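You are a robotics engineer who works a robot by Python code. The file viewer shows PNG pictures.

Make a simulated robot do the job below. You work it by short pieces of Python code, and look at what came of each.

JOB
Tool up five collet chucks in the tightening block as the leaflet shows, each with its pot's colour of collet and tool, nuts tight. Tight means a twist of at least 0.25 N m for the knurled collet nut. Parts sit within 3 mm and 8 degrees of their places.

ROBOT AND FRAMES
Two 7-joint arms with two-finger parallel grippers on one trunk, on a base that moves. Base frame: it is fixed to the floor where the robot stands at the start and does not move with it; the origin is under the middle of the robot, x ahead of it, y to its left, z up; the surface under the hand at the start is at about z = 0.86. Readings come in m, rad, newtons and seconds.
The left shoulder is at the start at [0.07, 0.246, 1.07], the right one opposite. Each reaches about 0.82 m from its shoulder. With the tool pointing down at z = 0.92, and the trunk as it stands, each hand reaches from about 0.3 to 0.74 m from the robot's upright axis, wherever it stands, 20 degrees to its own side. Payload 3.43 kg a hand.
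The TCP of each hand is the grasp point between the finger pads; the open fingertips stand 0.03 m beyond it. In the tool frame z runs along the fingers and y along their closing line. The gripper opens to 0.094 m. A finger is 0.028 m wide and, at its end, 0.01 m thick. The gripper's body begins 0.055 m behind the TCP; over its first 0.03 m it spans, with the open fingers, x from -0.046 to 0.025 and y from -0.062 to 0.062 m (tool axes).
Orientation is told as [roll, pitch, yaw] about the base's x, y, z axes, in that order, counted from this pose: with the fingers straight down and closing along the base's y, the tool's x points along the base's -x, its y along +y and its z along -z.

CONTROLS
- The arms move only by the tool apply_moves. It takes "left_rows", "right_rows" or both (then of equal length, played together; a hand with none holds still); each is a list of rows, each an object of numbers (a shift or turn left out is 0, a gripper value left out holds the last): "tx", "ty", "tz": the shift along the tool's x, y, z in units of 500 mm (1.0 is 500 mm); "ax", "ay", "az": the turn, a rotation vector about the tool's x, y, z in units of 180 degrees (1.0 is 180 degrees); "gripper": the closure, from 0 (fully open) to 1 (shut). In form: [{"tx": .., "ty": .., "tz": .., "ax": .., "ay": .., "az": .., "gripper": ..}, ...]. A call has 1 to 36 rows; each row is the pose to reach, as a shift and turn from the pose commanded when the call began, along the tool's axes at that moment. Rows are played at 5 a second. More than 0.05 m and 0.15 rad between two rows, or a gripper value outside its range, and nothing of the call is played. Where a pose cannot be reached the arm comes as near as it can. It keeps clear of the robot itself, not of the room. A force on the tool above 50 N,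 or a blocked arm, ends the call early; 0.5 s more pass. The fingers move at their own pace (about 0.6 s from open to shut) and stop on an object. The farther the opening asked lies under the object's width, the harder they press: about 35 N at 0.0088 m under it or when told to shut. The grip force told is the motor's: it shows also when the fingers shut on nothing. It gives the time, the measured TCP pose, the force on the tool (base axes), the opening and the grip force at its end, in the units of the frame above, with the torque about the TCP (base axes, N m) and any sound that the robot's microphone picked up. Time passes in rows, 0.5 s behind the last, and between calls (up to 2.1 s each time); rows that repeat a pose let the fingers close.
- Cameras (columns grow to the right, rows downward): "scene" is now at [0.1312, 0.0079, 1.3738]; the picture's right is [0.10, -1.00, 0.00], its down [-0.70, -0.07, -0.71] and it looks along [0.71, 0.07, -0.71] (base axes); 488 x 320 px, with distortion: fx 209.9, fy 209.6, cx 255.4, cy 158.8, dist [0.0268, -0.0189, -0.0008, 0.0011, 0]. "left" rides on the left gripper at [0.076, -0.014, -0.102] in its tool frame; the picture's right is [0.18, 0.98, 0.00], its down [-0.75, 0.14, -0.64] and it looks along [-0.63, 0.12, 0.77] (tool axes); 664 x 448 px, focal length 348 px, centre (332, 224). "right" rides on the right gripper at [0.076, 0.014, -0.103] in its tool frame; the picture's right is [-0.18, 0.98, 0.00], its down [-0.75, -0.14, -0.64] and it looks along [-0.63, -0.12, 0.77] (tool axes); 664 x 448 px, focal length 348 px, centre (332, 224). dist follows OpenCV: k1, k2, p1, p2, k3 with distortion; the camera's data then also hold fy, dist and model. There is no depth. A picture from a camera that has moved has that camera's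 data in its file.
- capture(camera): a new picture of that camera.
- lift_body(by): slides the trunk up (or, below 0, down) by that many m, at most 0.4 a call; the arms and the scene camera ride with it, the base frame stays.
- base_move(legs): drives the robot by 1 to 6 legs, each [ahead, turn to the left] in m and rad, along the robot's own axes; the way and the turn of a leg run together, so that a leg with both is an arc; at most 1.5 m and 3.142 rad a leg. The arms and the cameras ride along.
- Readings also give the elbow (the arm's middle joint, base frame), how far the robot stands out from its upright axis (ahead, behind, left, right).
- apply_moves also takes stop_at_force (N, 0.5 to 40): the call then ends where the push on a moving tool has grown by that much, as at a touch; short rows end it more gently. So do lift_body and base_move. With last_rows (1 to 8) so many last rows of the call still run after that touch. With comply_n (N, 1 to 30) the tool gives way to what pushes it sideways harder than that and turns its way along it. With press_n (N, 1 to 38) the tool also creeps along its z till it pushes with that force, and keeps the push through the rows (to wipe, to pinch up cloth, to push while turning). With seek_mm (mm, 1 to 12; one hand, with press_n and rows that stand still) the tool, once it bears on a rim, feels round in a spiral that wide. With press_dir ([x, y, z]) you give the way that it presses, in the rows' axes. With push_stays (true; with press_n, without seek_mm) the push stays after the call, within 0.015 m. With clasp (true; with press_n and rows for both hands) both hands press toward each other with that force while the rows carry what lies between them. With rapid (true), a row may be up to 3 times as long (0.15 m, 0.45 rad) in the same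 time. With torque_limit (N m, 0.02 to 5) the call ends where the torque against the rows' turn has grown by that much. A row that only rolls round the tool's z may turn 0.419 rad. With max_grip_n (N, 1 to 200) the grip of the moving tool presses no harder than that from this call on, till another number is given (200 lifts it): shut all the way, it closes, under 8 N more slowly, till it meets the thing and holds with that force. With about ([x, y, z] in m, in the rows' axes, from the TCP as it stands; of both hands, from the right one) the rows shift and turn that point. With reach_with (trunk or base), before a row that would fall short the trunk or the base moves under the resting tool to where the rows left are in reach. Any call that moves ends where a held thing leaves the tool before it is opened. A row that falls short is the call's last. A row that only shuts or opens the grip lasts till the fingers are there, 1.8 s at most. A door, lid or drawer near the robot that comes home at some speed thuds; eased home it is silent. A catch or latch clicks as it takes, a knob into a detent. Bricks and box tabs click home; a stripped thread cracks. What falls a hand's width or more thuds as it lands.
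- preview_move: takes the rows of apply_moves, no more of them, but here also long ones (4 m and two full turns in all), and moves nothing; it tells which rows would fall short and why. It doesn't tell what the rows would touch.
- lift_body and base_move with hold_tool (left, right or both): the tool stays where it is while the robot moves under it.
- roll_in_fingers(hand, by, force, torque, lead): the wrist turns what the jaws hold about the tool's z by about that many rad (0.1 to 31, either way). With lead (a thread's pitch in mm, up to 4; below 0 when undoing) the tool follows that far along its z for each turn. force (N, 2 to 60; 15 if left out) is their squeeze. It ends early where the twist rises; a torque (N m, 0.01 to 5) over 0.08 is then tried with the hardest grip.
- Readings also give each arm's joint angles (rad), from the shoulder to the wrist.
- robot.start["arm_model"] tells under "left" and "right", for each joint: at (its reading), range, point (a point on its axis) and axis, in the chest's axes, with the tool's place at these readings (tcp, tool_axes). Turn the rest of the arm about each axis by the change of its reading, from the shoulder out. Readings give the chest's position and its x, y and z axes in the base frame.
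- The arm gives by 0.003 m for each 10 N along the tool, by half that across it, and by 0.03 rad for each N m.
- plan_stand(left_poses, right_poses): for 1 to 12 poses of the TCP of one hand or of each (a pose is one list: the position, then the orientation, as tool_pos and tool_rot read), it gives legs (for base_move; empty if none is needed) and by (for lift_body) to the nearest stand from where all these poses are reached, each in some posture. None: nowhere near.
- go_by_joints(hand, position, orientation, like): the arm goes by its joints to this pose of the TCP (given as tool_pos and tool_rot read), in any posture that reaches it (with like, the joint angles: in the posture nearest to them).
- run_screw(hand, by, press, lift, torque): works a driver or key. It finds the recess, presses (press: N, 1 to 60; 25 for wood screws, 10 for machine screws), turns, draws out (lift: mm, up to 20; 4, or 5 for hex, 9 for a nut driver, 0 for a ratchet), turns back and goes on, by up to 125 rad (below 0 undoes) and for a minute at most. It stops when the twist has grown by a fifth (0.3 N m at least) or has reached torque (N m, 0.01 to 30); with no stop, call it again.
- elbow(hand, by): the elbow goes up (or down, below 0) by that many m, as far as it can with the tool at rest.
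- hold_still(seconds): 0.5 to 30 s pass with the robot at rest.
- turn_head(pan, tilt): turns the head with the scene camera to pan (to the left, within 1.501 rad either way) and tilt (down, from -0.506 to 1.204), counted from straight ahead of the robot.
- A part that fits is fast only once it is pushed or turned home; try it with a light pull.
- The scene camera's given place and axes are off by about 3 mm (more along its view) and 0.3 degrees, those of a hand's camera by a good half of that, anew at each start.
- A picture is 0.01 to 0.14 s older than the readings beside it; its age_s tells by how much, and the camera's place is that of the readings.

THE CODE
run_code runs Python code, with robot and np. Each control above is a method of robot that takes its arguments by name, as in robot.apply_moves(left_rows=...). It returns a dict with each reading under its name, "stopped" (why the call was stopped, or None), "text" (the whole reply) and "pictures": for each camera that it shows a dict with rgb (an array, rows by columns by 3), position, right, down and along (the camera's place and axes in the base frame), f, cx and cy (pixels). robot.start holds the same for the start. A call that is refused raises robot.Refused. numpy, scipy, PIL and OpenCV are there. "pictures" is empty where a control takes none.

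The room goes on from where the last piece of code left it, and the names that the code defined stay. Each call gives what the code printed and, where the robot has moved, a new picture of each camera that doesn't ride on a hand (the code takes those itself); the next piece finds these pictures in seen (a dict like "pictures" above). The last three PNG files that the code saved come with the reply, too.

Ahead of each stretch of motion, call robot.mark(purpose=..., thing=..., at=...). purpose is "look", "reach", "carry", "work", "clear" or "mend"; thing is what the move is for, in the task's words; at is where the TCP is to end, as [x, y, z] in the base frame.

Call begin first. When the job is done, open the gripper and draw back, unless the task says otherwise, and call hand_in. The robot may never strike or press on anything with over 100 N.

Request:
begin()

```text
The code runs in /workdir/runs/start0.
clock: 0.0
left_tool_pos: [0.5475, 0.2032, 1.1514]
left_tool_rot: [-0.003, 0.002, -0.001]
left_wrist_force: [0.6, -0.5, 0.0]
left_torque: [-0.03, 0.01, 0.02]
left_width: 0.0937
left_grasp_force: 0.0
left_joint angles: [2.665, 0.202, 0.422, 1.19, 0.262, -1.916, 0.92]
left_elbow: [0.2249, 0.2923, 1.3135]
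right_tool_pos: [0.3762, -0.1944, 1.1808]
right_tool_rot: [0.001, -0.001, 0.001]
right_wrist_force: [-0.1, -0.2, -0.7]
right_torque: [0.02, 0.01, -0.02]
right_width: 0.094
right_grasp_force: 0.1
right_joint angles: [2.96, 0.693, 0.819, 1.813, 0.126, -2.121, 1.511]
right_elbow: [0.1327, -0.4149, 1.2992]
trunk travel left (down, up): [-0.65, 0.19]
robot x, y, heading: [0.0019, 0.0036, 0.002]
stands out: [0.608, 0.272, 0.362, 0.494]
chest position: [-0.0009, -0.0001, 1.0707]
chest axes: [[1.0, 0.0, -0.0001], [0.0, 1.0, 0.0], [0.0001, 0.0, 1.0]]
head pan, tilt: [0.098, 0.782]
at 0 s; pictures: scene
```

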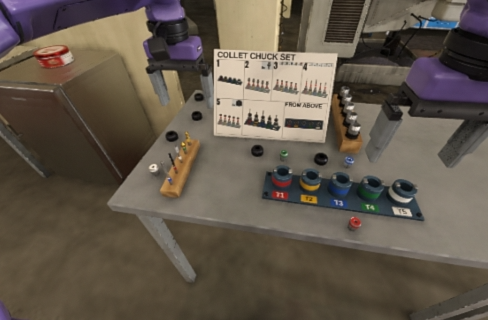

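```python
from PIL import Image
import json
print(robot.start.keys())
print({k:v for k,v in robot.start.items() if k not in ('pictures','text')})
def save(p,name,s=1):
    im=Image.fromarray(p['rgb'])
    if s!=1: im=im.resize((int(im.width*s),int(im.height*s)),Image.LANCZOS)
    im.save(name)
P={}
for c in ['scene','left','right']:
    r=robot.capture(camera=c)
    p=r['pictures'][c]; P[c]=p
    print(c,{k:v for k,v in p.items() if k!='rgb'})
    save(p,c+'.png',3 if c=='scene' else 2)
```

```text
dict_keys(['stopped', 'text', 'clock', 'left_tool_pos', 'left_tool_rot', 'left_wrist_force', 'left_torque', 'left_width', 'left_grasp_force', 'left_joint angles', 'left_elbow', 'right_tool_pos', 'right_tool_rot', 'right_wrist_force', 'right_torque', 'right_width', 'right_grasp_force', 'right_joint angles', 'right_elbow', 'trunk travel left (down, up)', 'robot x, y, heading', 'stands out', 'chest position', 'chest axes', 'head pan, tilt', 'pictures', 'arm_model'])
{'stopped': None, 'clock': 0.0, 'left_tool_pos': [0.5475, 0.2032, 1.1514], 'left_tool_rot': [-0.003, 0.002, -0.001], 'left_wrist_force': [0.6, -0.5, 0.0], 'left_torque': [-0.03, 0.01, 0.02], 'left_width': 0.0937, 'left_grasp_force': 0.0, 'left_joint angles': [2.665, 0.202, 0.422, 1.19, 0.262, -1.916, 0.92], 'left_elbow': [0.2249, 0.2923, 1.3135], 'right_tool_pos': [0.3762, -0.1944, 1.1808], 'right_tool_rot': [0.001, -0.001, 0.001], 'right_wrist_force': [-0.1, -0.2, -0.7], 'right_torque': [0.02, 0.01, -0.02], 'right_width': 0.094, 'right_grasp_force': 0.1, 'right_joint angles': [2.96, 0.693, 0.819, 1.813, 0.126, -2.121, 1.511], 'right_elbow': [0.1327, -0.4149, 1.2992], 'trunk travel left (down, up)': [-0.65, 0.19], 'robot x, y, heading': [0.0019, 0.0036, 0.002], 'stands out': [0.608, 0.272, 0.362, 0.494], 'chest position':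 [-0.0009, -0.0001, 1.0707], 'chest axes': [[1.0, 0.0, -0.0001], [0.0, 1.0, 0.0], [0.0001, 0.0, 1.0]], 'head pan, tilt': [0.098, 0.782], 'arm_model': {'left': {'at': [2.66529, 0.20246, 0.42185, 1.19049, 0.2611, -1.91585, 0.92049], 'range': [[-1.15192, 2.96706], [-0.40143, 2.56563], [-2.56563, 2.56563], [0.03491, 2.51327], [-2.86234, 2.86234], [-2.86234, 2.86234], [-3.00197, 3.00197]], 'point': [[0.0699, 0.1771, 0.0001], [0.0699, 0.2463, 0.0001], [0.1089, 0.2638, 0.0757], [0.2251, 0.2926, 0.2419], [0.3303, 0.2707, 0.27], [0.5474, 0.2029, 0.2706], [0.5473, 0.2029, 0.2156]], 'axis': [[0.0, -1.0, 0.0], [-0.8887, 0.0, 0.4584], [-0.4491, -0.201, -0.8706], [0.2799, 0.8937, -0.3507], [-0.9546, 0.2979, -0.0028], [-0.6888, -0.5236, 0.5014], [0.001, 0.001, 1.0]], 'slides': [False, False, False, False, False, False, False], 'tcp': [0.5472, 0.2028, 0.0806], 'tool_axes': [[-1.0, 0.0002, 0.001], [0.0002, 1.0, -0.001], [-0.001, -0.001, -1.0]]}, 'right': {'at': [2.96008, 0.69272, 0.81821, 1.81357, 0.12584, -2.1204, 1.51093], 'range': [[-1.15192, 2.96706], [-0.40143, 2.56563], [-2.56563, 2.56563], [0.03491, 2.51327], [-2.86234, 2.86234], [-2.86234, 2.86234], [-3.00197, 3.00197]], 'point': [[0.0699, -0.177, 0.0001], [0.0699, -0.2462, 0.0001], [0.0819, -0.3017, 0.0658], [0.1325, -0.4145, 0.2292], [0.2169, -0.3541, 0.2687], [0.3763, -0.1952, 0.3013], [0.3764, -0.1951, 0.2463]], 'axis': [[0.0, -1.0, 0.0], [0.9836, 0.0, -0.1804], [0.1388, -0.6386, 0.7569], [-0.6392, 0.526, 0.561], [0.7009, 0.6987, 0.1434], [0.8653, -0.0497, -0.4989], [0.0016, 0.0011, -1.0]], 'slides': [False, False, False, False, False, False, False], 'tcp': [0.3766, -0.1949, 0.1113], 'tool_axes': [[-1.0, -0.0017, -0.0016], [-0.0017, 1.0, 0.0011], [0.0016, 0.0011, -1.0]]}}}
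scene {'position': array([0.1312, 0.0079, 1.3738]), 'right': array([ 0.0969, -0.9953,  0.    ]), 'down': array([-0.7018, -0.0683, -0.7091]), 'along': array([ 0.7058,  0.0688, -0.7051]), 'f': 209.9, 'cx': 255.4, 'cy': 158.8, 'fy': 209.6, 'dist': array([ 0.0268, -0.0189, -0.0008,  0.0011,  0.    ]), 'model': 'radial', 'age_s': 0.044}
left {'position': array([0.4717, 0.1888, 1.2526]), 'right': array([-1.822e-01,  9.832e-01, -1.000e-04]), 'down': array([0.7552, 0.14  , 0.6403]), 'along': array([ 0.6296,  0.1165, -0.7681]), 'f': 347.6, 'cx': 332.0, 'cy': 224.0, 'age_s': 0.041}
right {'position': array([ 0.3   , -0.1812,  1.2833]), 'right': array([1.808e-01, 9.835e-01, 9.000e-04]), 'down': array([ 0.7534, -0.1391,  0.6427]), 'along': array([ 0.6322, -0.1155, -0.7661]), 'f': 347.6, 'cx': 332.0, 'cy': 224.0, 'age_s': 0.042}
at 0 s; pictures: scene.png, left.png, right.png
```

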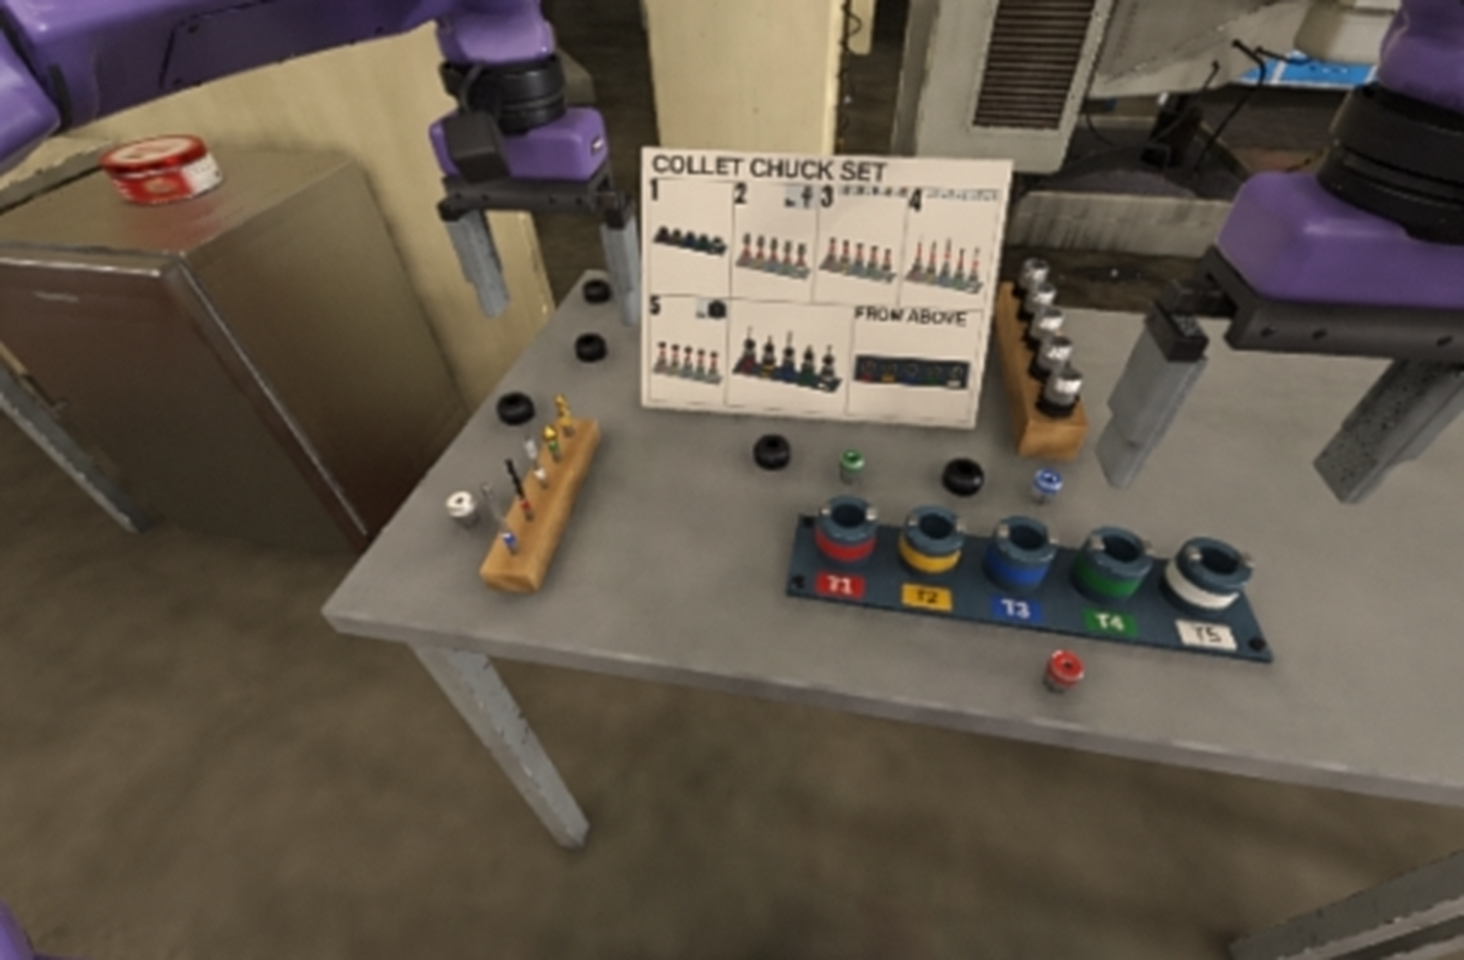

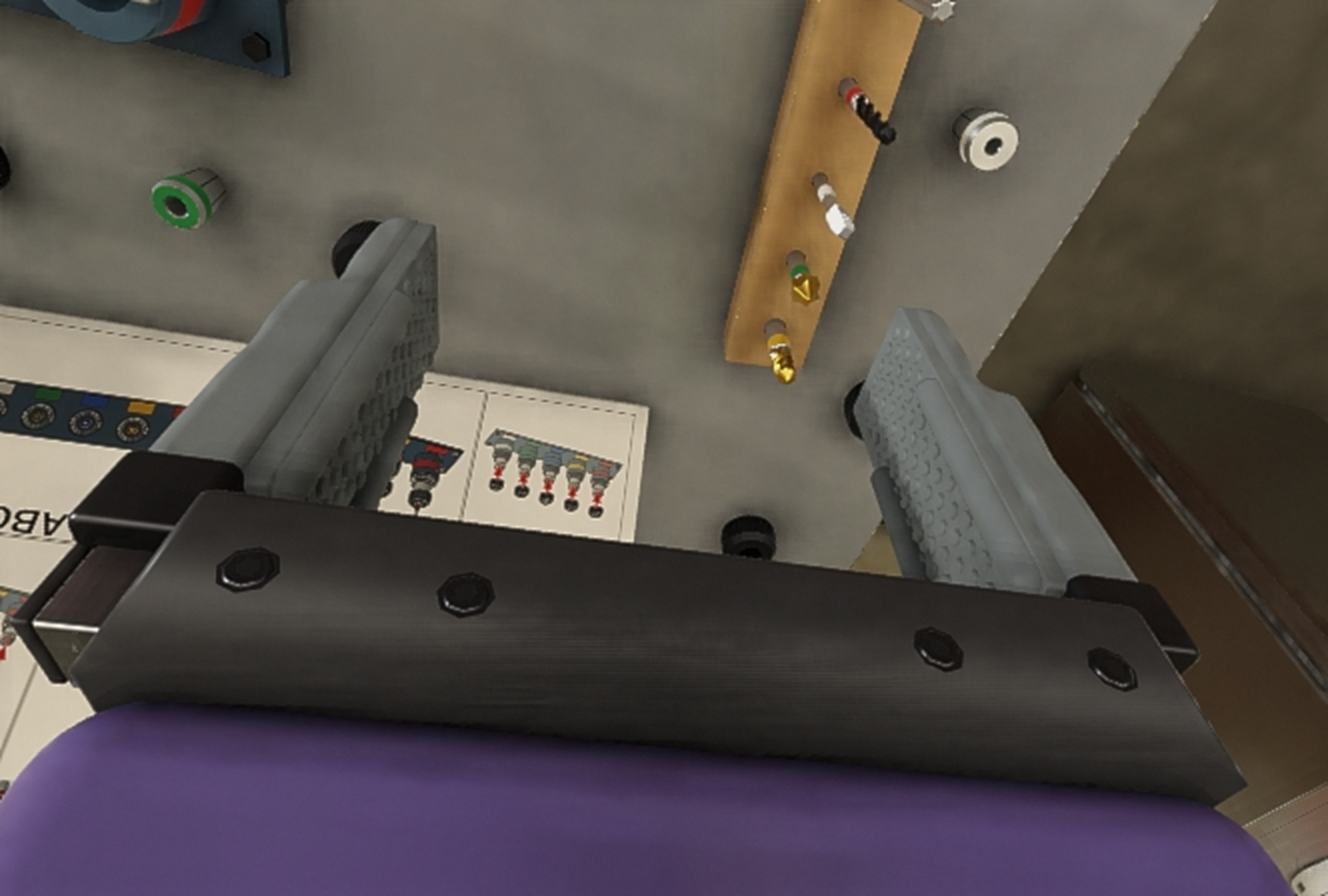

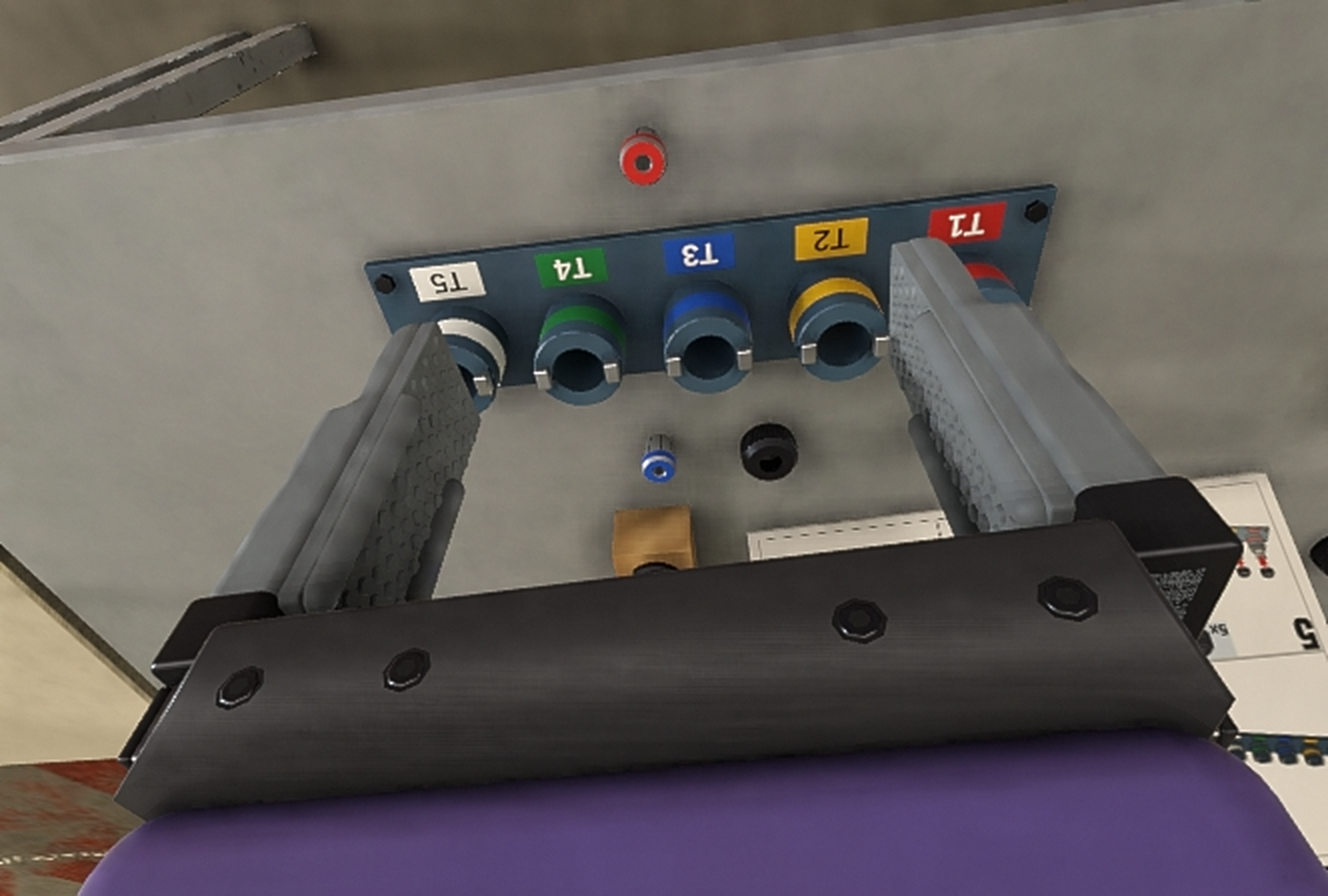

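```python
def crop(p,box,s,name,rot=False):
    im=Image.fromarray(p['rgb']).crop(box)
    im=im.resize((int(im.width*s),int(im.height*s)),Image.BICUBIC)
    if rot: im=im.rotate(180)
    im.save(name)
crop(P['scene'],(208,42,345,150),10,'a.png')
crop(P['scene'],(320,75,400,180),10,'b.png')
crop(P['scene'],(135,85,215,205),9,'c.png')
```

```text
at 0 s; pictures: a.png, b.png, c.png
```

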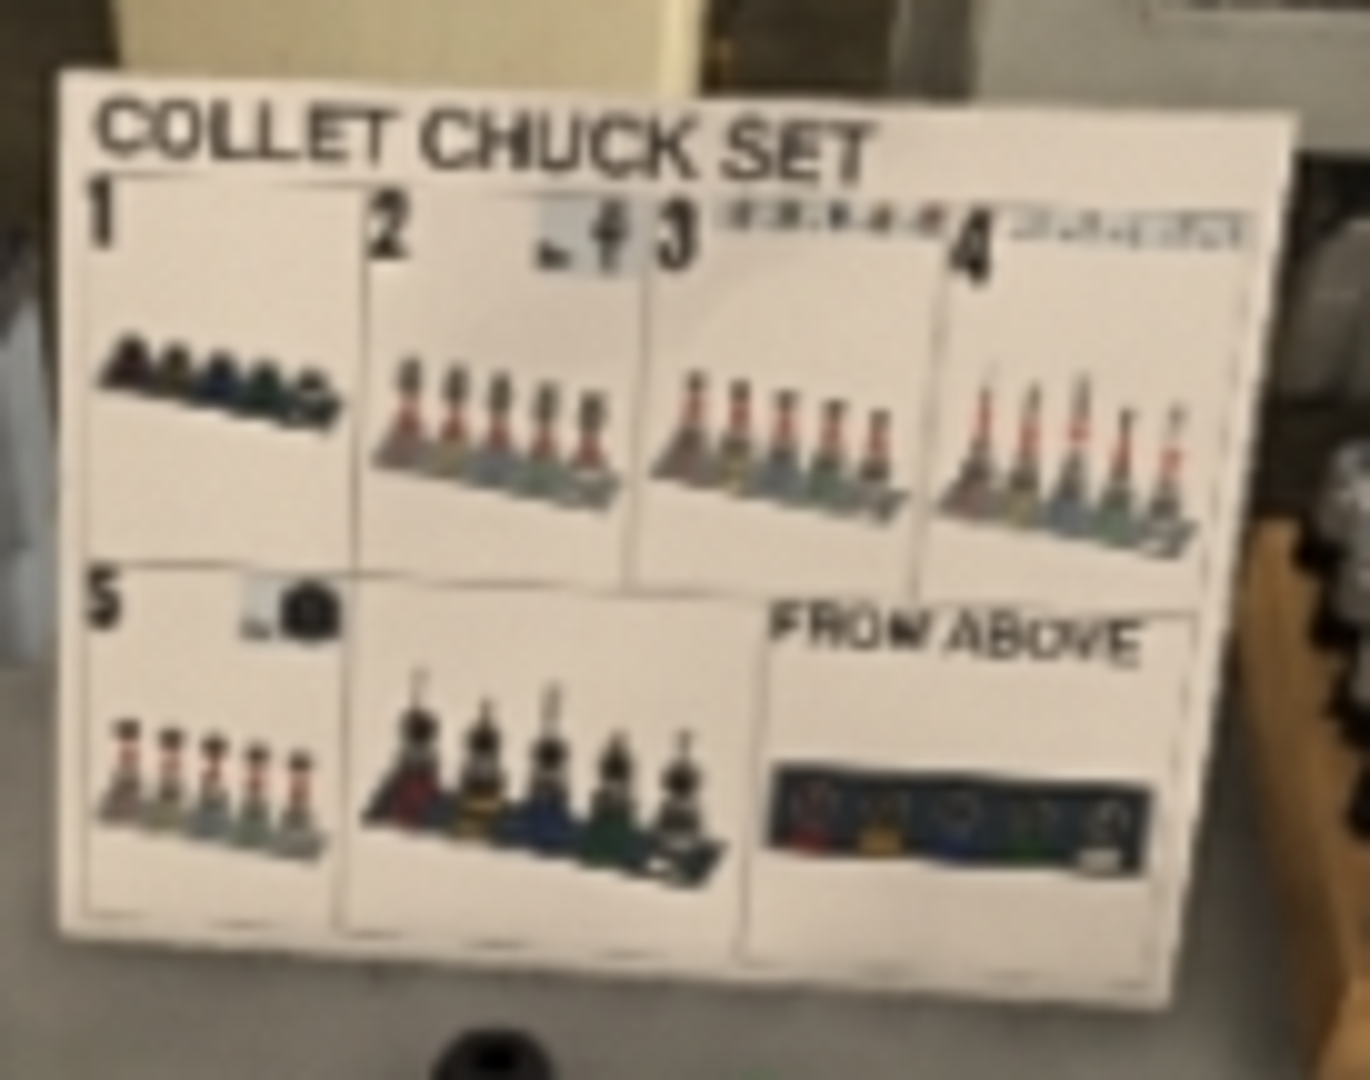

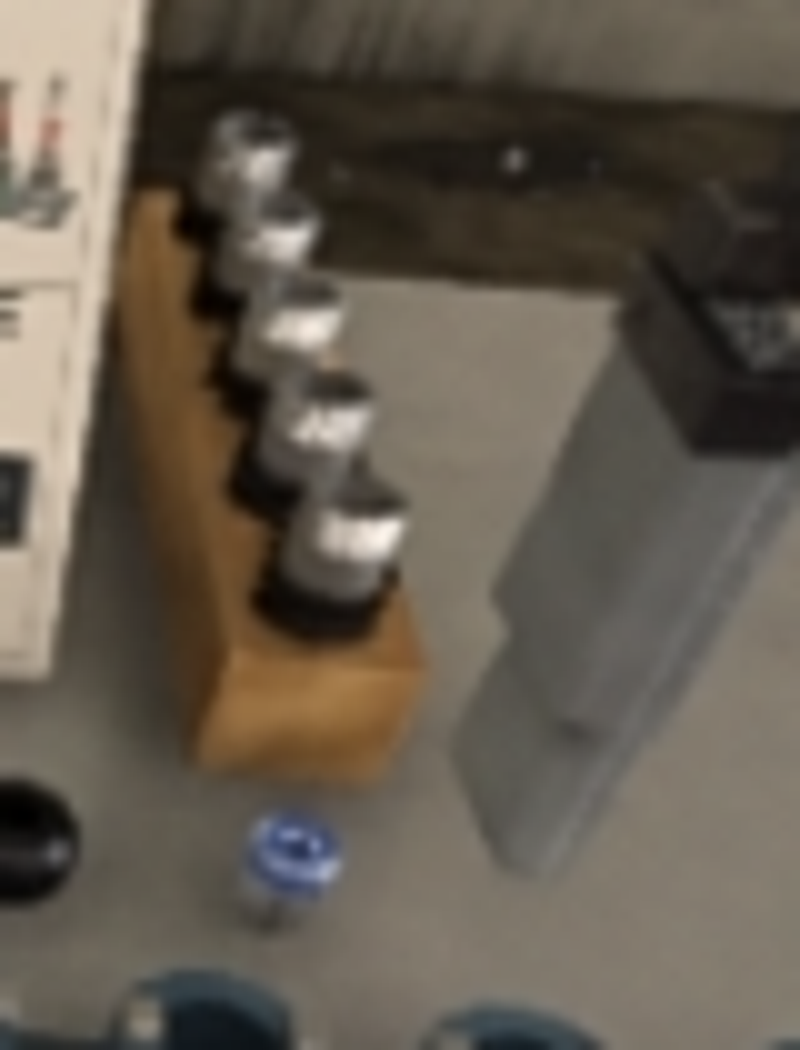

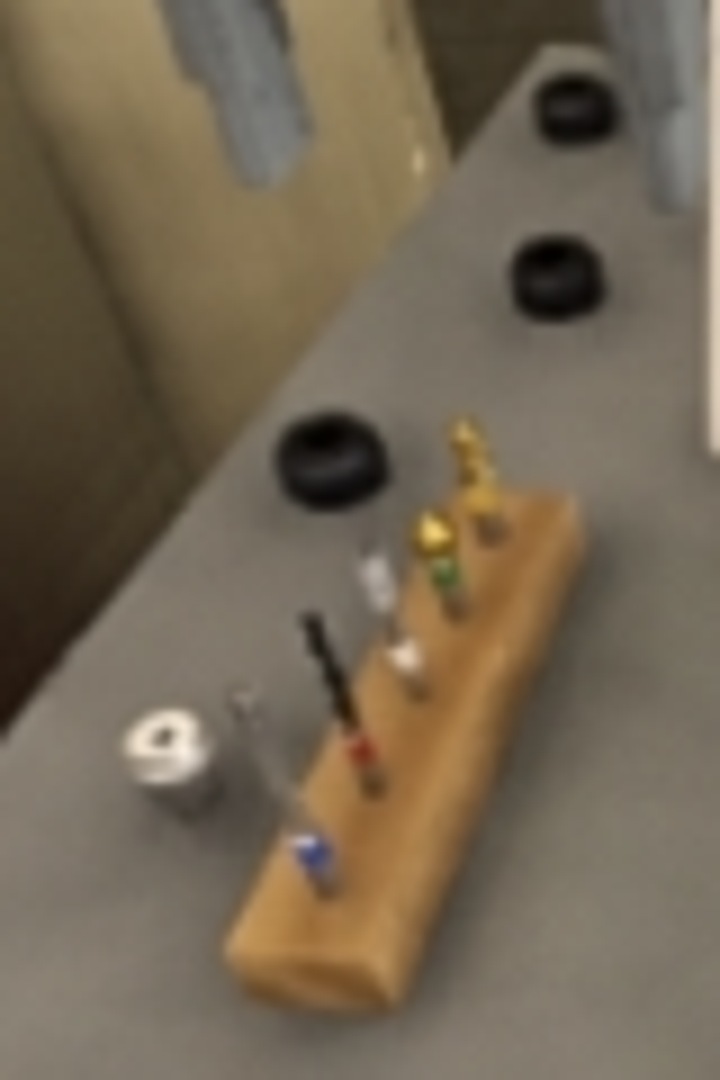

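```python
import cv2
from scipy.spatial.transform import Rotation as Rot
from scipy.optimize import least_squares
np.set_printoptions(precision=4,suppress=True,linewidth=150)
def ray(p,u,v):
    if 'dist' in p and p.get('dist') is not None:
        K=np.array([[p['f'],0,p['cx']],[0,p.get('fy',p['f']),p['cy']],[0,0,1]])
        x,y=cv2.undistortPoints(np.array([[[u,v]]],float),K,np.array(p['dist'],float))[0,0]
    else:
        x=(u-p['cx'])/p['f']; y=(v-p['cy'])/p['f']
    d=np.array(p['along'])+x*np.array(p['right'])+y*np.array(p['down'])
    return np.array(p['position']),d/np.linalg.norm(d)
def atz(p,u,v,z):
    o,d=ray(p,u,v); return o+d*(z-o[2])/d[2]
def proj(p,X):
    X=np.atleast_2d(X)-np.array(p['position'])
    c=np.stack([X@np.array(p['right']),X@np.array(p['down']),X@np.array(p['along'])],1)
    x=c[:,0]/c[:,2]; y=c[:,1]/c[:,2]
    if 'dist' in p and p.get('dist') is not None:
        k1,k2,p1,p2,k3=p['dist']; r2=x*x+y*y; g=1+k1*r2+k2*r2*r2+k3*r2**3
        x,y=x*g+2*p1*x*y+p2*(r2+2*x*x), y*g+p1*(r2+2*y*y)+2*p2*x*y
    return np.stack([p['cx']+p['f']*x,p['cy']+p.get('fy',p['f'])*y],1)
def tri(obs):
    A=np.zeros((3,3)); b=np.zeros(3); L=[]
    for p,u,v in obs:
        o,d=ray(p,u,v); M=np.eye(3)-np.outer(d,d); A+=M; b+=M@o; L.append((o,M))
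    X=np.linalg.solve(A,b)
    return X,[round(float(np.linalg.norm(M@(X-o))),4) for o,M in L]
S,L0,R0=P['scene'],P['left'],P['right']
def s3(u,v): return (S,(u+.5)/3-.5,(v+.5)/3-.5)
def h2(p,u,v): return (p,(u+.5)/2-.5,(v+.5)/2-.5)
print('red collet top',tri([s3(1066,664),h2(R0,642,163)]))
print('blue collet top',tri([s3(1048,480),h2(R0,659,468)]))
print('bolt T5',tri([s3(1257,643),h2(R0,385,284)]))
print('bolt T1',tri([s3(797,582),h2(R0,1036,211)]))
print('pot2',tri([s3(934,521),h2(R0,844,345)]))
print('pot3',tri([s3(1023,533),h2(R0,708,356)]))
print('pot4',tri([s3(1116,545),h2(R0,578,370)]))
print('green',tri([s3(852,459),h2(L0,176,205)]))
print('white',tri([s3(460,503),h2(L0,993,146)]))
print('nut',tri([s3(963,470),h2(R0,770,460)]))
print('red tip',tri([s3(508,461),h2(L0,888,135)]))
print('red hole',tri([s3(529,519),h2(L0,846,87)]))
for n,uv in dict(t1=(322,610),t2=(587,270),t3=(1100,309),t4=(1460,780),lf1=(642,407),lf2=(974,428),nutA=(516,410),nutB=(591,349),nutC=(597,292),nutD=(772,454),nutE=(963,479),rack1=(1018,456),rack2=(1078,459)).items():
    print(n,atz(*s3(*uv),0.86))
crop(R0,(170,40,540,300),4,'a.png',True)
crop(L0,(330,0,540,300),4,'b.png',True)
crop(L0,(0,0,330,290),4,'c.png',True)
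```

```text
red collet top (array([ 0.4221, -0.2162,  0.8857]), [0.0003, 0.0003])
blue collet top (array([ 0.6458, -0.2489,  0.8857]), [0.0005, 0.0005])
bolt T5 (array([ 0.4727, -0.3992,  0.8656]), [0.0009, 0.0009])
bolt T1 (array([0.5015, 0.0146, 0.8611]), [0.0005, 0.0005])
pot2 (array([ 0.5424, -0.1128,  0.9175]), [0.0016, 0.0016])
pot3 (array([ 0.5372, -0.1956,  0.9149]), [0.0021, 0.0021])
pot4 (array([ 0.5325, -0.2784,  0.9139]), [0.0014, 0.0014])
green (array([ 0.6499, -0.0364,  0.8939]), [0.0001, 0.0001])
white (array([0.5458, 0.3691, 0.8908]), [0.0005, 0.0005])
nut (array([ 0.666 , -0.164 ,  0.8724]), [0.0003, 0.0003])
red tip (array([0.5328, 0.2882, 0.9708]), [0.0009, 0.0009])
red hole (array([0.5335, 0.2899, 0.8887]), [0.0019, 0.0019])
t1 [0.4263 0.4615 0.86  ]
t2 [1.1195 0.4159 0.86  ]
t3 [ 1.0681 -0.4237  0.86  ]
t4 [ 0.3639 -0.5106  0.86  ]
lf1 [0.7593 0.233  0.86  ]
lf2 [ 0.7579 -0.1909  0.86  ]
nutA [0.737  0.3932 0.86  ]
nutB [0.884  0.3383 0.86  ]
nutC [1.0471 0.3771 0.86  ]
nutD [0.6858 0.0562 0.86  ]
nutE [ 0.6647 -0.1664  0.86  ]
rack1 [ 0.7104 -0.236   0.86  ]
rack2 [ 0.7118 -0.3051  0.86  ]
at 0 s; pictures: a.png, b.png, c.png
```

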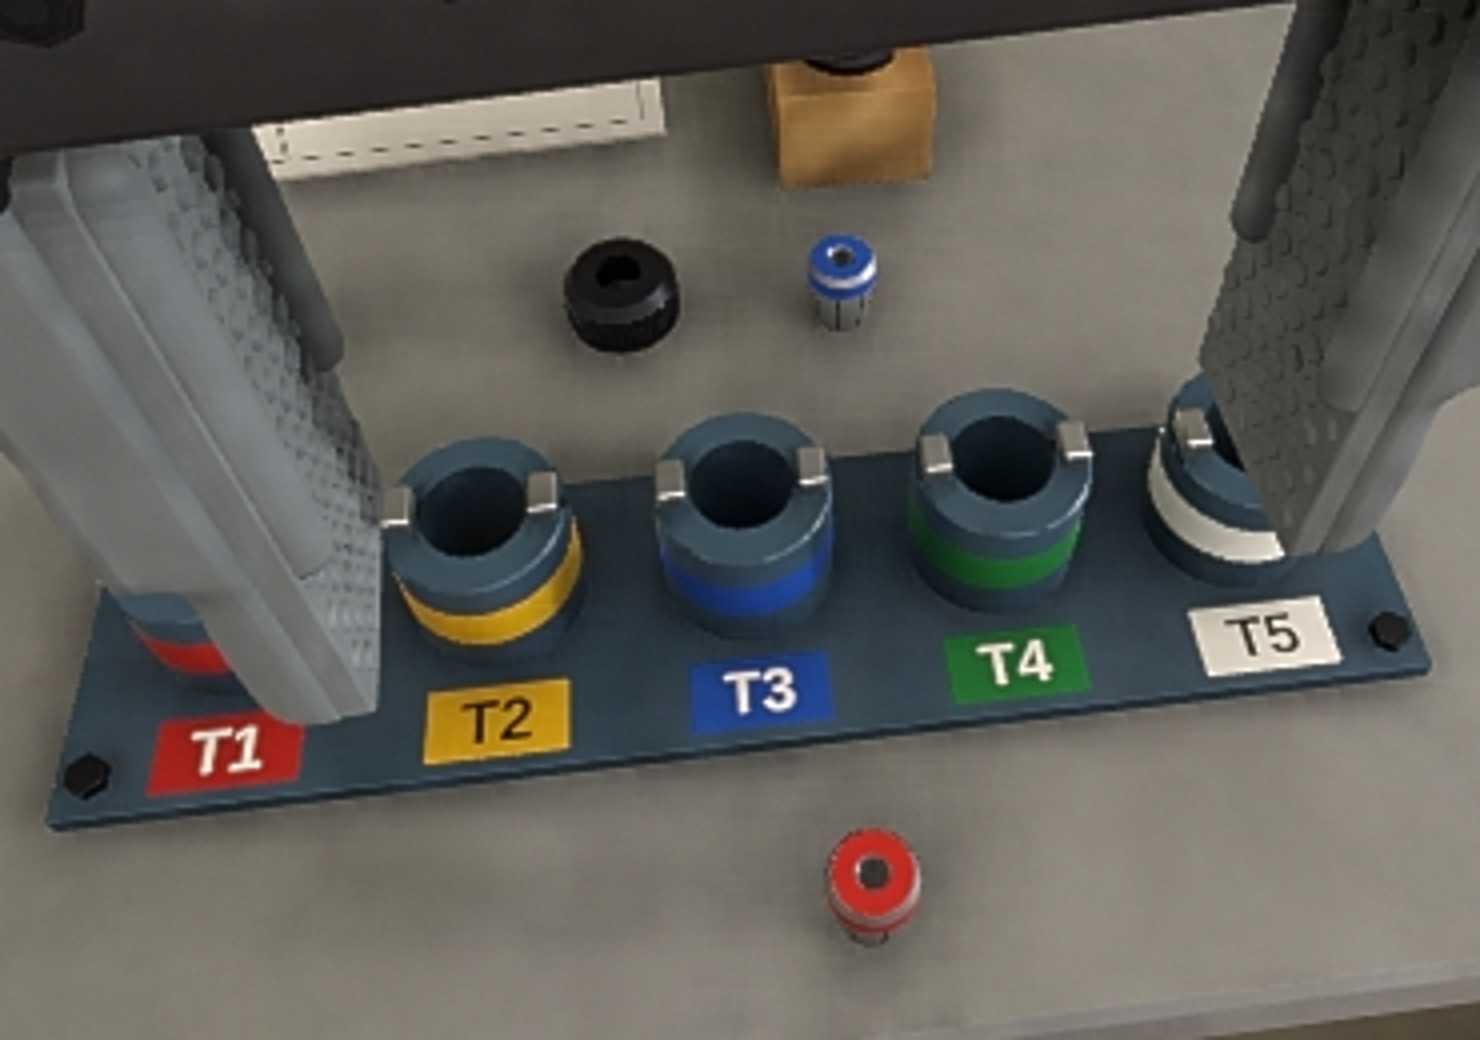

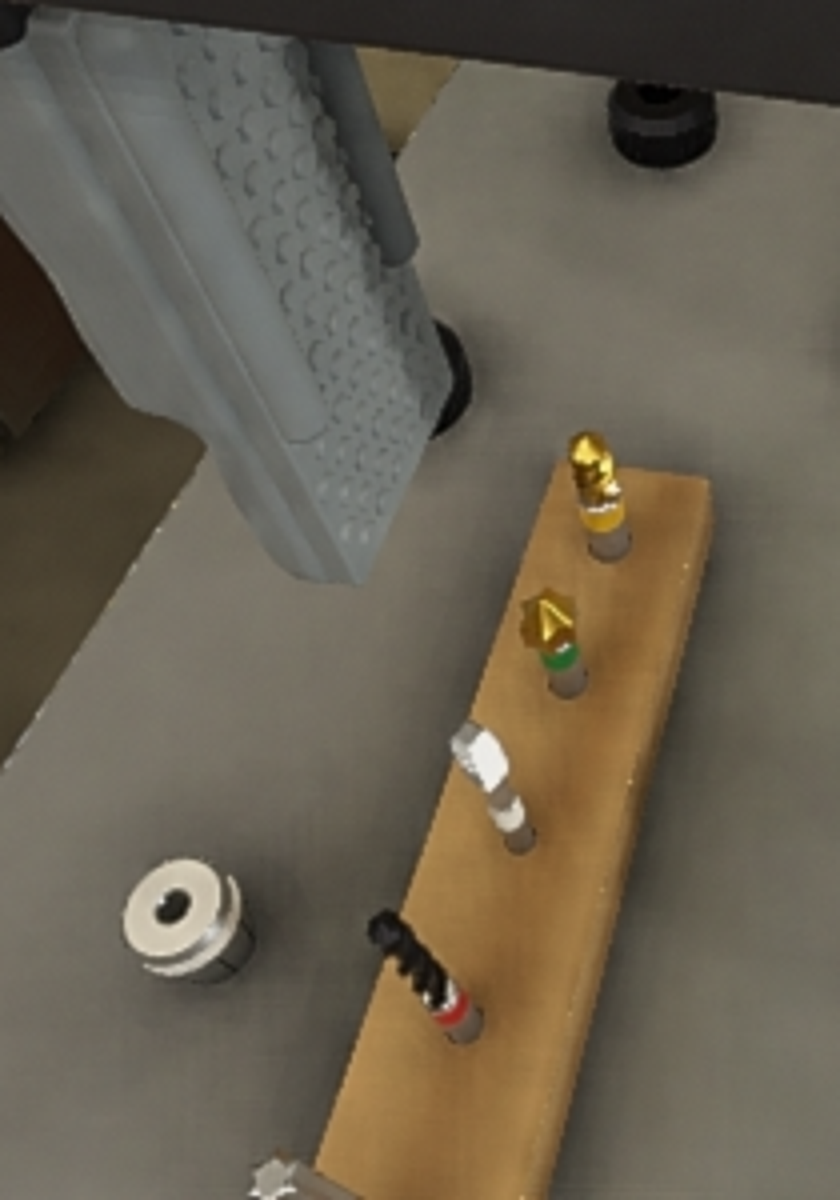

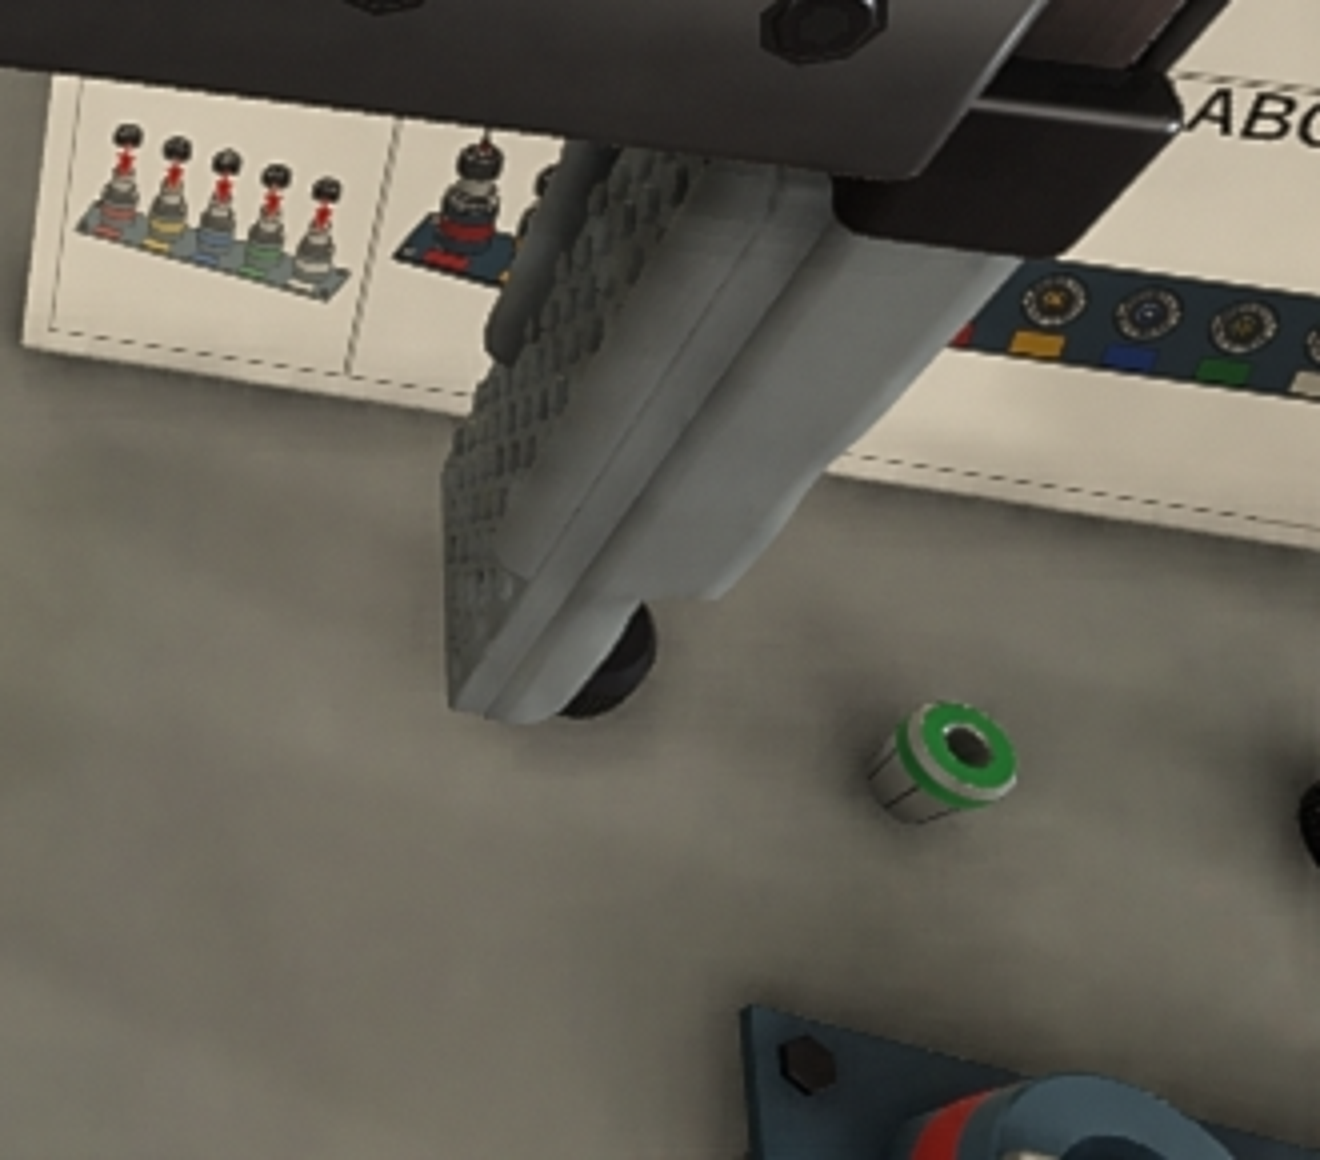

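```python
for z in [1.0,1.05,1.08,1.1,1.12,1.15]:
    a=atz(*s3(641,146),z); b=atz(*s3(1013,160),z); print(z,a,b,np.linalg.norm(a-b))
for z in [0.9,0.91,0.92]:
    print(z,atz(S,343.0,140.3,z),atz(S,362,141.5,z),atz(S,333,94,z))
for z in [0.95,0.96,0.97]:
    print(z,[atz(S,u,v,z)[:2] for u,v in [(355.7,126),(352,115),(349,105.5),(346.8,97),(345,89)]])
print('speck',atz(S,352.5,110.5,0.885))
for name,lp,rp in [('h1',None,[[0.76,-0.27,0.98,0,0,0]]),('h5',None,[[1.0,-0.28,0.98,0,0,0]]),('h5+pots',None,[[1.0,-0.28,0.98,0,0,0],[0.54,-0.03,1.0,0,0,0]]),
    ('nutC',[[1.04,0.377,0.89,0,0,0]],None),('nutB',[[0.88,0.34,0.89,0,0,0]],None)]:
    try:
        kw={}
        if lp: kw['left_poses']=lp
        if rp: kw['right_poses']=rp
        r=robot.plan_stand(**kw); print(name,r['text'] if r and 'text' in r else r)
    except Exception as e: print(name,'ERR',e)
crop(S,(330,80,375,135),20,'b.png')
```

```text
1.0 [1.3099 0.3468 1.    ] [ 1.2972 -0.2922  1.    ] 0.6391549760920607
1.05 [1.1522 0.3015 1.05  ] [ 1.1413 -0.2521  1.05  ] 0.5536607310289172
1.08 [1.0576 0.2743 1.08  ] [ 1.0477 -0.228   1.08  ] 0.502364183991031
1.1 [0.9946 0.2562 1.1   ] [ 0.9853 -0.2119  1.1   ] 0.4681664859657736
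1.12 [0.9315 0.238  1.12  ] [ 0.9229 -0.1959  1.12  ] 0.43396878794051613
1.15 [0.8369 0.2108 1.15  ] [ 0.8293 -0.1718  1.15  ] 0.3826722409026304
0.9 [ 0.7263 -0.2413  0.9   ] [ 0.7257 -0.305   0.9   ] [ 1.0613 -0.26    0.9   ]
0.91 [ 0.7137 -0.2361  0.91  ] [ 0.7132 -0.2984  0.91  ] [ 1.0417 -0.2543  0.91  ]
0.92 [ 0.7012 -0.2308  0.92  ] [ 0.7006 -0.2918  0.92  ] [ 1.022  -0.2487  0.92  ]
0.95 [array([ 0.7442, -0.2718]), array([ 0.8113, -0.2744]), array([ 0.8768, -0.2775]), array([ 0.9426, -0.2826]), array([ 1.0119, -0.2891])]
0.96 [array([ 0.7298, -0.2652]), array([ 0.7952, -0.2677]), array([ 0.8592, -0.2708]), array([ 0.9235, -0.2758]), array([ 0.9911, -0.2821])]
0.97 [array([ 0.7153, -0.2586]), array([ 0.7792, -0.261 ]), array([ 0.8416, -0.2641]), array([ 0.9044, -0.2689]), array([ 0.9703, -0.2751])]
speck [ 0.951  -0.3274  0.885 ]
h1 legs: [[0.225, 0.0]]
by: 0.0
h5 legs: [[0.375, 0.0], [0.0, 0.262]]
by: 0.1
h5+pots legs: [[0.0, -0.464], [0.3354, 0.0], [0.0, 0.988]]
by: 0.1
nutC legs: [[0.0, 0.197], [0.3824, 0.0], [0.0, -0.721]]
by: 0.0
nutB legs: [[0.0, 0.244], [0.3092, 0.0], [0.0, -0.244]]
by: 0.0
at 0 s; pictures: scene, b.png
```

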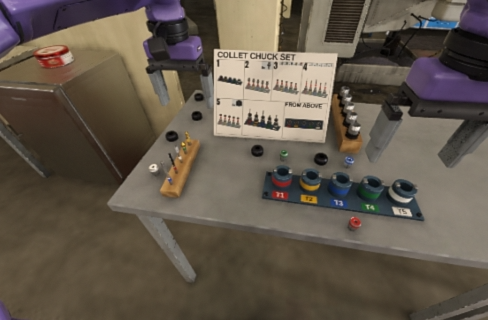

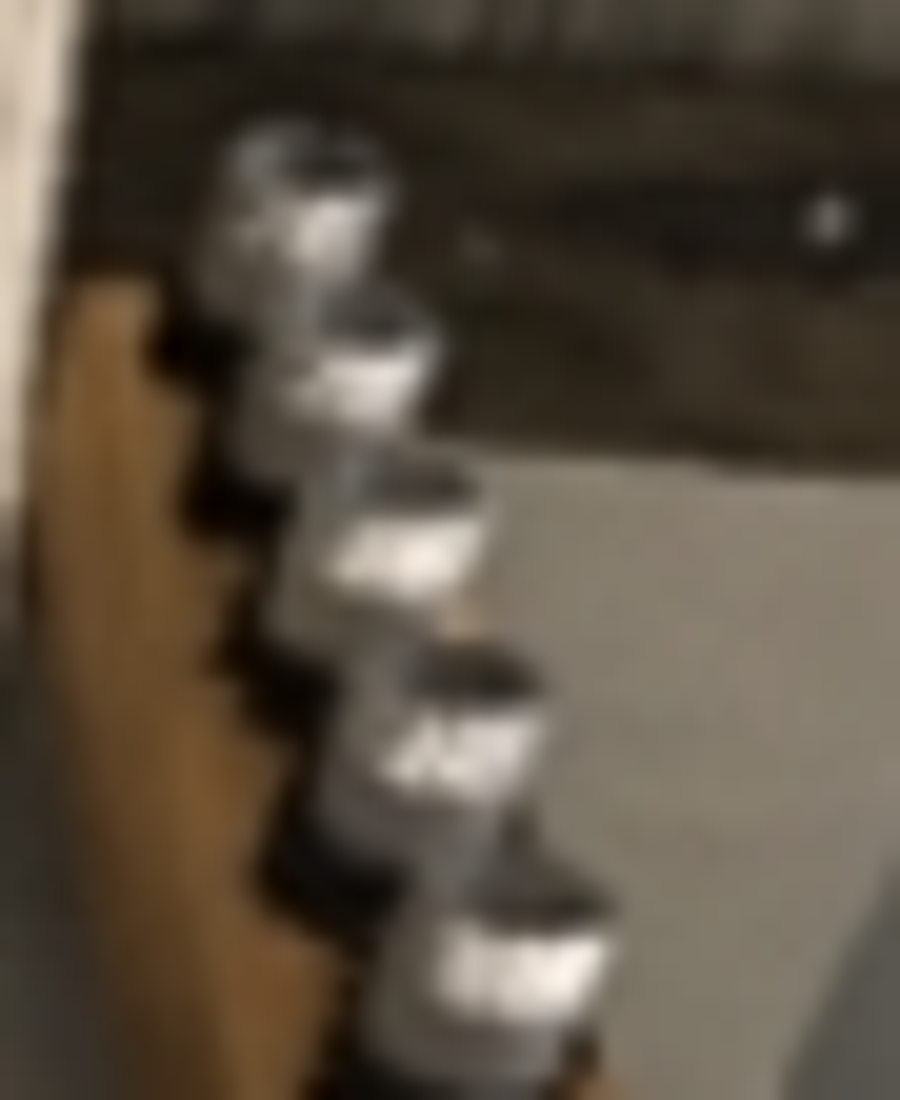

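```python
robot.mark(purpose='look',thing='room between the robot and the table',at=[0.376,-0.194,1.181])
r=robot.turn_head(pan=0.0,tilt=1.15)
print(r['text'])
S1=robot.capture(camera='scene')['pictures']['scene']
print({k:v for k,v in S1.items() if k!='rgb'})
save(S1,'scene.png',3)
```

```text
clock: 1.2
left_tool_pos: [0.5475, 0.2032, 1.1514]
left_tool_rot: [-0.003, 0.002, -0.001]
left_wrist_force: [-0.1, -0.1, -0.2]
left_torque: [-0.02, 0.0, -0.05]
left_width: 0.0937
left_grasp_force: 0.0
left_joint angles: [2.665, 0.202, 0.422, 1.19, 0.262, -1.916, 0.92]
left_elbow: [0.2249, 0.2923, 1.3135]
right_tool_pos: [0.3762, -0.1944, 1.1808]
right_tool_rot: [0.001, -0.001, 0.001]
right_wrist_force: [0.8, 0.1, 0.2]
right_torque: [0.0, 0.0, -0.01]
right_width: 0.094
right_grasp_force: 0.0
right_joint angles: [2.96, 0.693, 0.819, 1.813, 0.126, -2.121, 1.511]
right_elbow: [0.1327, -0.4149, 1.2992]
trunk travel left (down, up): [-0.65, 0.19]
robot x, y, heading: [0.0019, 0.0036, 0.002]
stands out: [0.608, 0.272, 0.362, 0.494]
chest position: [-0.0009, -0.0001, 1.0707]
chest axes: [[1.0, 0.0, -0.0001], [0.0, 1.0, 0.0], [0.0001, 0.0, 1.0]]
head pan, tilt: [-0.002, 1.148]
{'position': array([ 0.1098, -0.0001,  1.3476]), 'right': array([-0.0011, -1.    ,  0.    ]), 'down': array([-0.9122,  0.001 , -0.4098]), 'along': array([ 0.4098, -0.0004, -0.9122]), 'f': 209.9, 'cx': 255.4, 'cy': 158.8, 'fy': 209.6, 'dist': array([ 0.0268, -0.0189, -0.0008,  0.0011,  0.    ]), 'model': 'radial', 'age_s': 0.024}
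at 1 s; pictures: scene, scene.png
```

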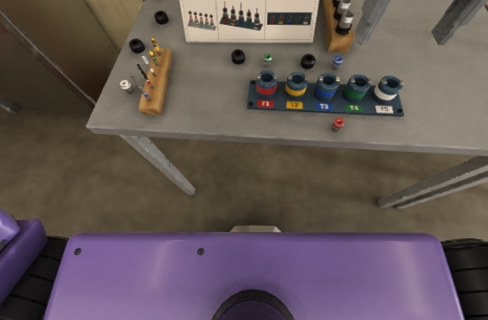

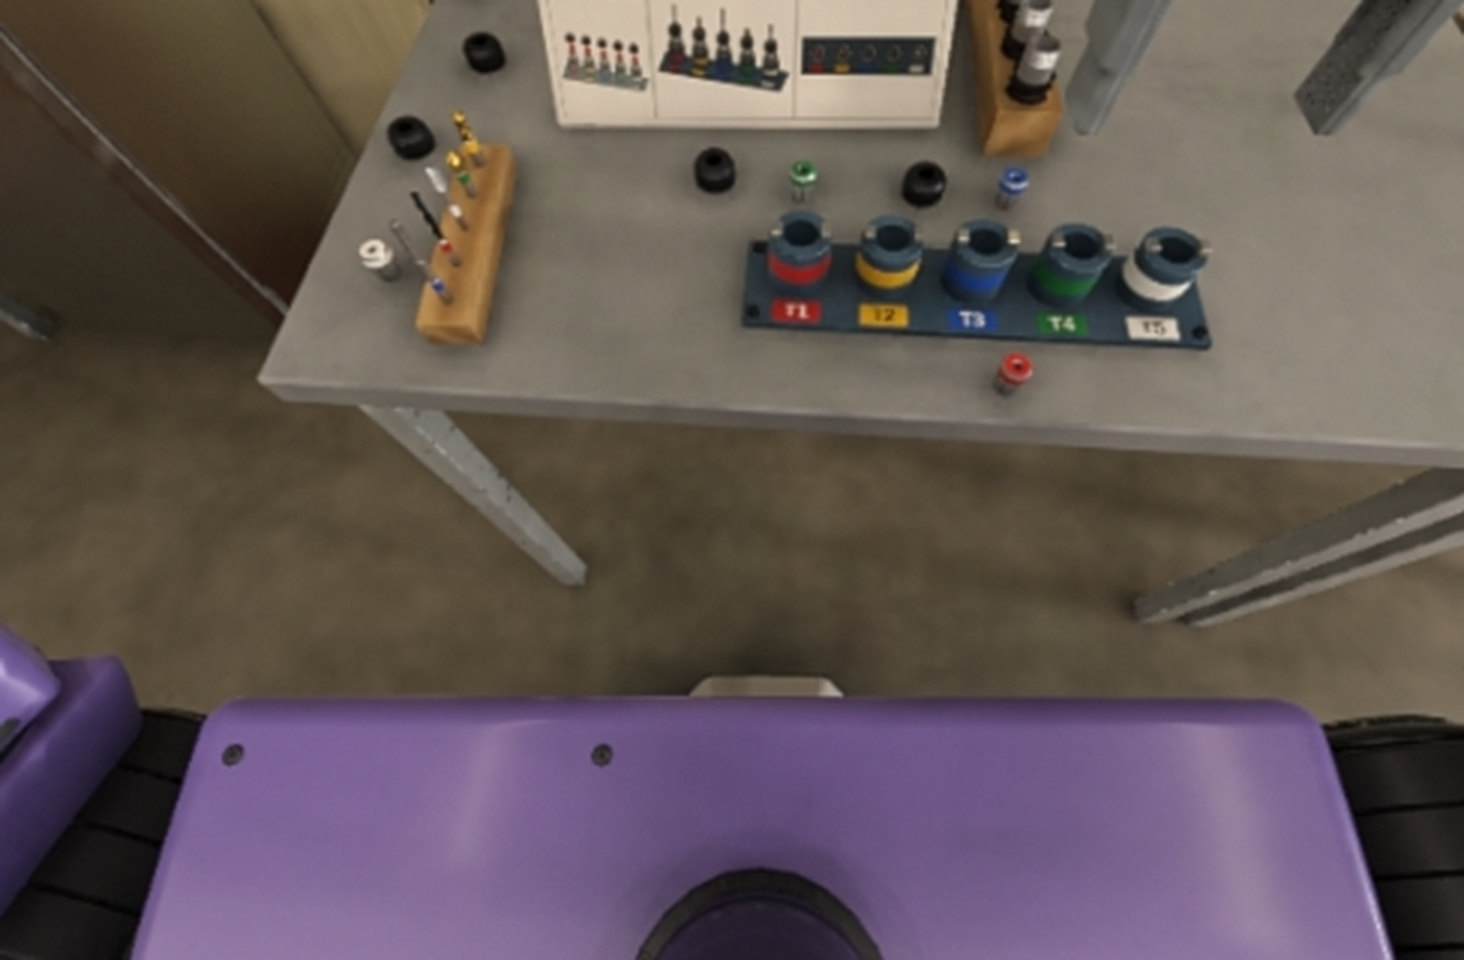

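```python
def s3b(p,u,v): return (p,(u+.5)/3-.5,(v+.5)/3-.5)
print('legL',atz(*s3b(S1,575,585),0),'legR',atz(*s3b(S1,1138,615),0),atz(*s3b(S1,1190,622),0))
for z in [0.1,0.2,0.3,0.5,0.8]: print('base',z,atz(*s3b(S1,712,677),z),atz(*s3b(S1,826,677),z))
for z in [1.1,1.13,1.15]: print('chest',z,atz(*s3b(S1,235,699),z),atz(*s3b(S1,1300,699),z))
print('edge',atz(*s3b(S1,258,379),.86),atz(*s3b(S1,800,410),.86),atz(*s3b(S1,1460,447),.86))
R_DOWN=np.array([[-1,0,0],[0,1,0],[0,0,-1]],float)
def rpy2R(rpy): return Rot.from_euler('xyz',rpy).as_matrix()@R_DOWN
def R2rpy(R): return Rot.from_matrix(R@R_DOWN.T).as_euler('xyz')
def row_from(p0,R0_,p1,R1,g=None):
    t=R0_.T@(np.array(p1)-p0)/0.5; a=Rot.from_matrix(R0_.T@R1).as_rotvec()/np.pi
    d=dict(tx=float(t[0]),ty=float(t[1]),tz=float(t[2]),ax=float(a[0]),ay=float(a[1]),az=float(a[2]))
    if g is not None: d['gripper']=float(g)
    return d
p0=np.array(r['right_tool_pos']); Rr=rpy2R(r['right_tool_rot'])
for tgt in [(0.3,-0.1,0.9),(0.25,-0.05,0.88),(0.2,-0.05,0.86),(0.15,-0.05,0.8)]:
    q=robot.preview_move(right_rows=[row_from(p0,Rr,tgt,R_DOWN)])
    print(tgt,q['text'] if isinstance(q,dict) else q)
```

```text
legL [0.4587 0.4177 0.    ] legR [ 0.3937 -0.7857  0.    ] [ 0.3791 -0.8906  0.    ]
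base 0.1 [0.2545 0.1047 0.1   ] [ 0.2544 -0.1116  0.1   ]
base 0.2 [0.2429 0.0963 0.2   ] [ 0.2428 -0.1027  0.2   ]
base 0.3 [0.2313 0.0879 0.3   ] [ 0.2312 -0.0937  0.3   ]
base 0.5 [0.2081 0.0711 0.5   ] [ 0.208  -0.0758  0.5   ]
base 0.8 [0.1733 0.0459 0.8   ] [ 0.1733 -0.049   0.8   ]
chest 1.1 [0.1311 0.1969 1.1   ] [ 0.131  -0.1963  1.1   ]
chest 1.13 [0.1285 0.1731 1.13  ] [ 0.1284 -0.1726  1.13  ]
chest 1.15 [0.1268 0.1572 1.15  ] [ 0.1267 -0.1567  1.15  ]
edge [0.4268 0.4609 0.86  ] [ 0.3948 -0.0296  0.86  ] [ 0.3564 -0.5959  0.86  ]
(0.3, -0.1, 0.9) every row is in reach
(0.25, -0.05, 0.88) every row is in reach
(0.2, -0.05, 0.86) right hand would fall short: row 1 (row 1: joint 4 at its end (1 is at the shoulder); short by 0.122 m and 0.0 rad; the last pose is in reach with the trunk moved by 0.1 m; with reach_with the robot looks for a place from which the rows are in reach)
(0.15, -0.05, 0.8) right hand would fall short: row 1 (row 1: joint 4 at its end (1 is at the shoulder); short by 0.228 m and 0.0 rad; the last pose is in reach with the trunk moved by 0.15 m; with reach_with the robot looks for a place from which the rows are in reach)
at 1 s; pictures: scene
```

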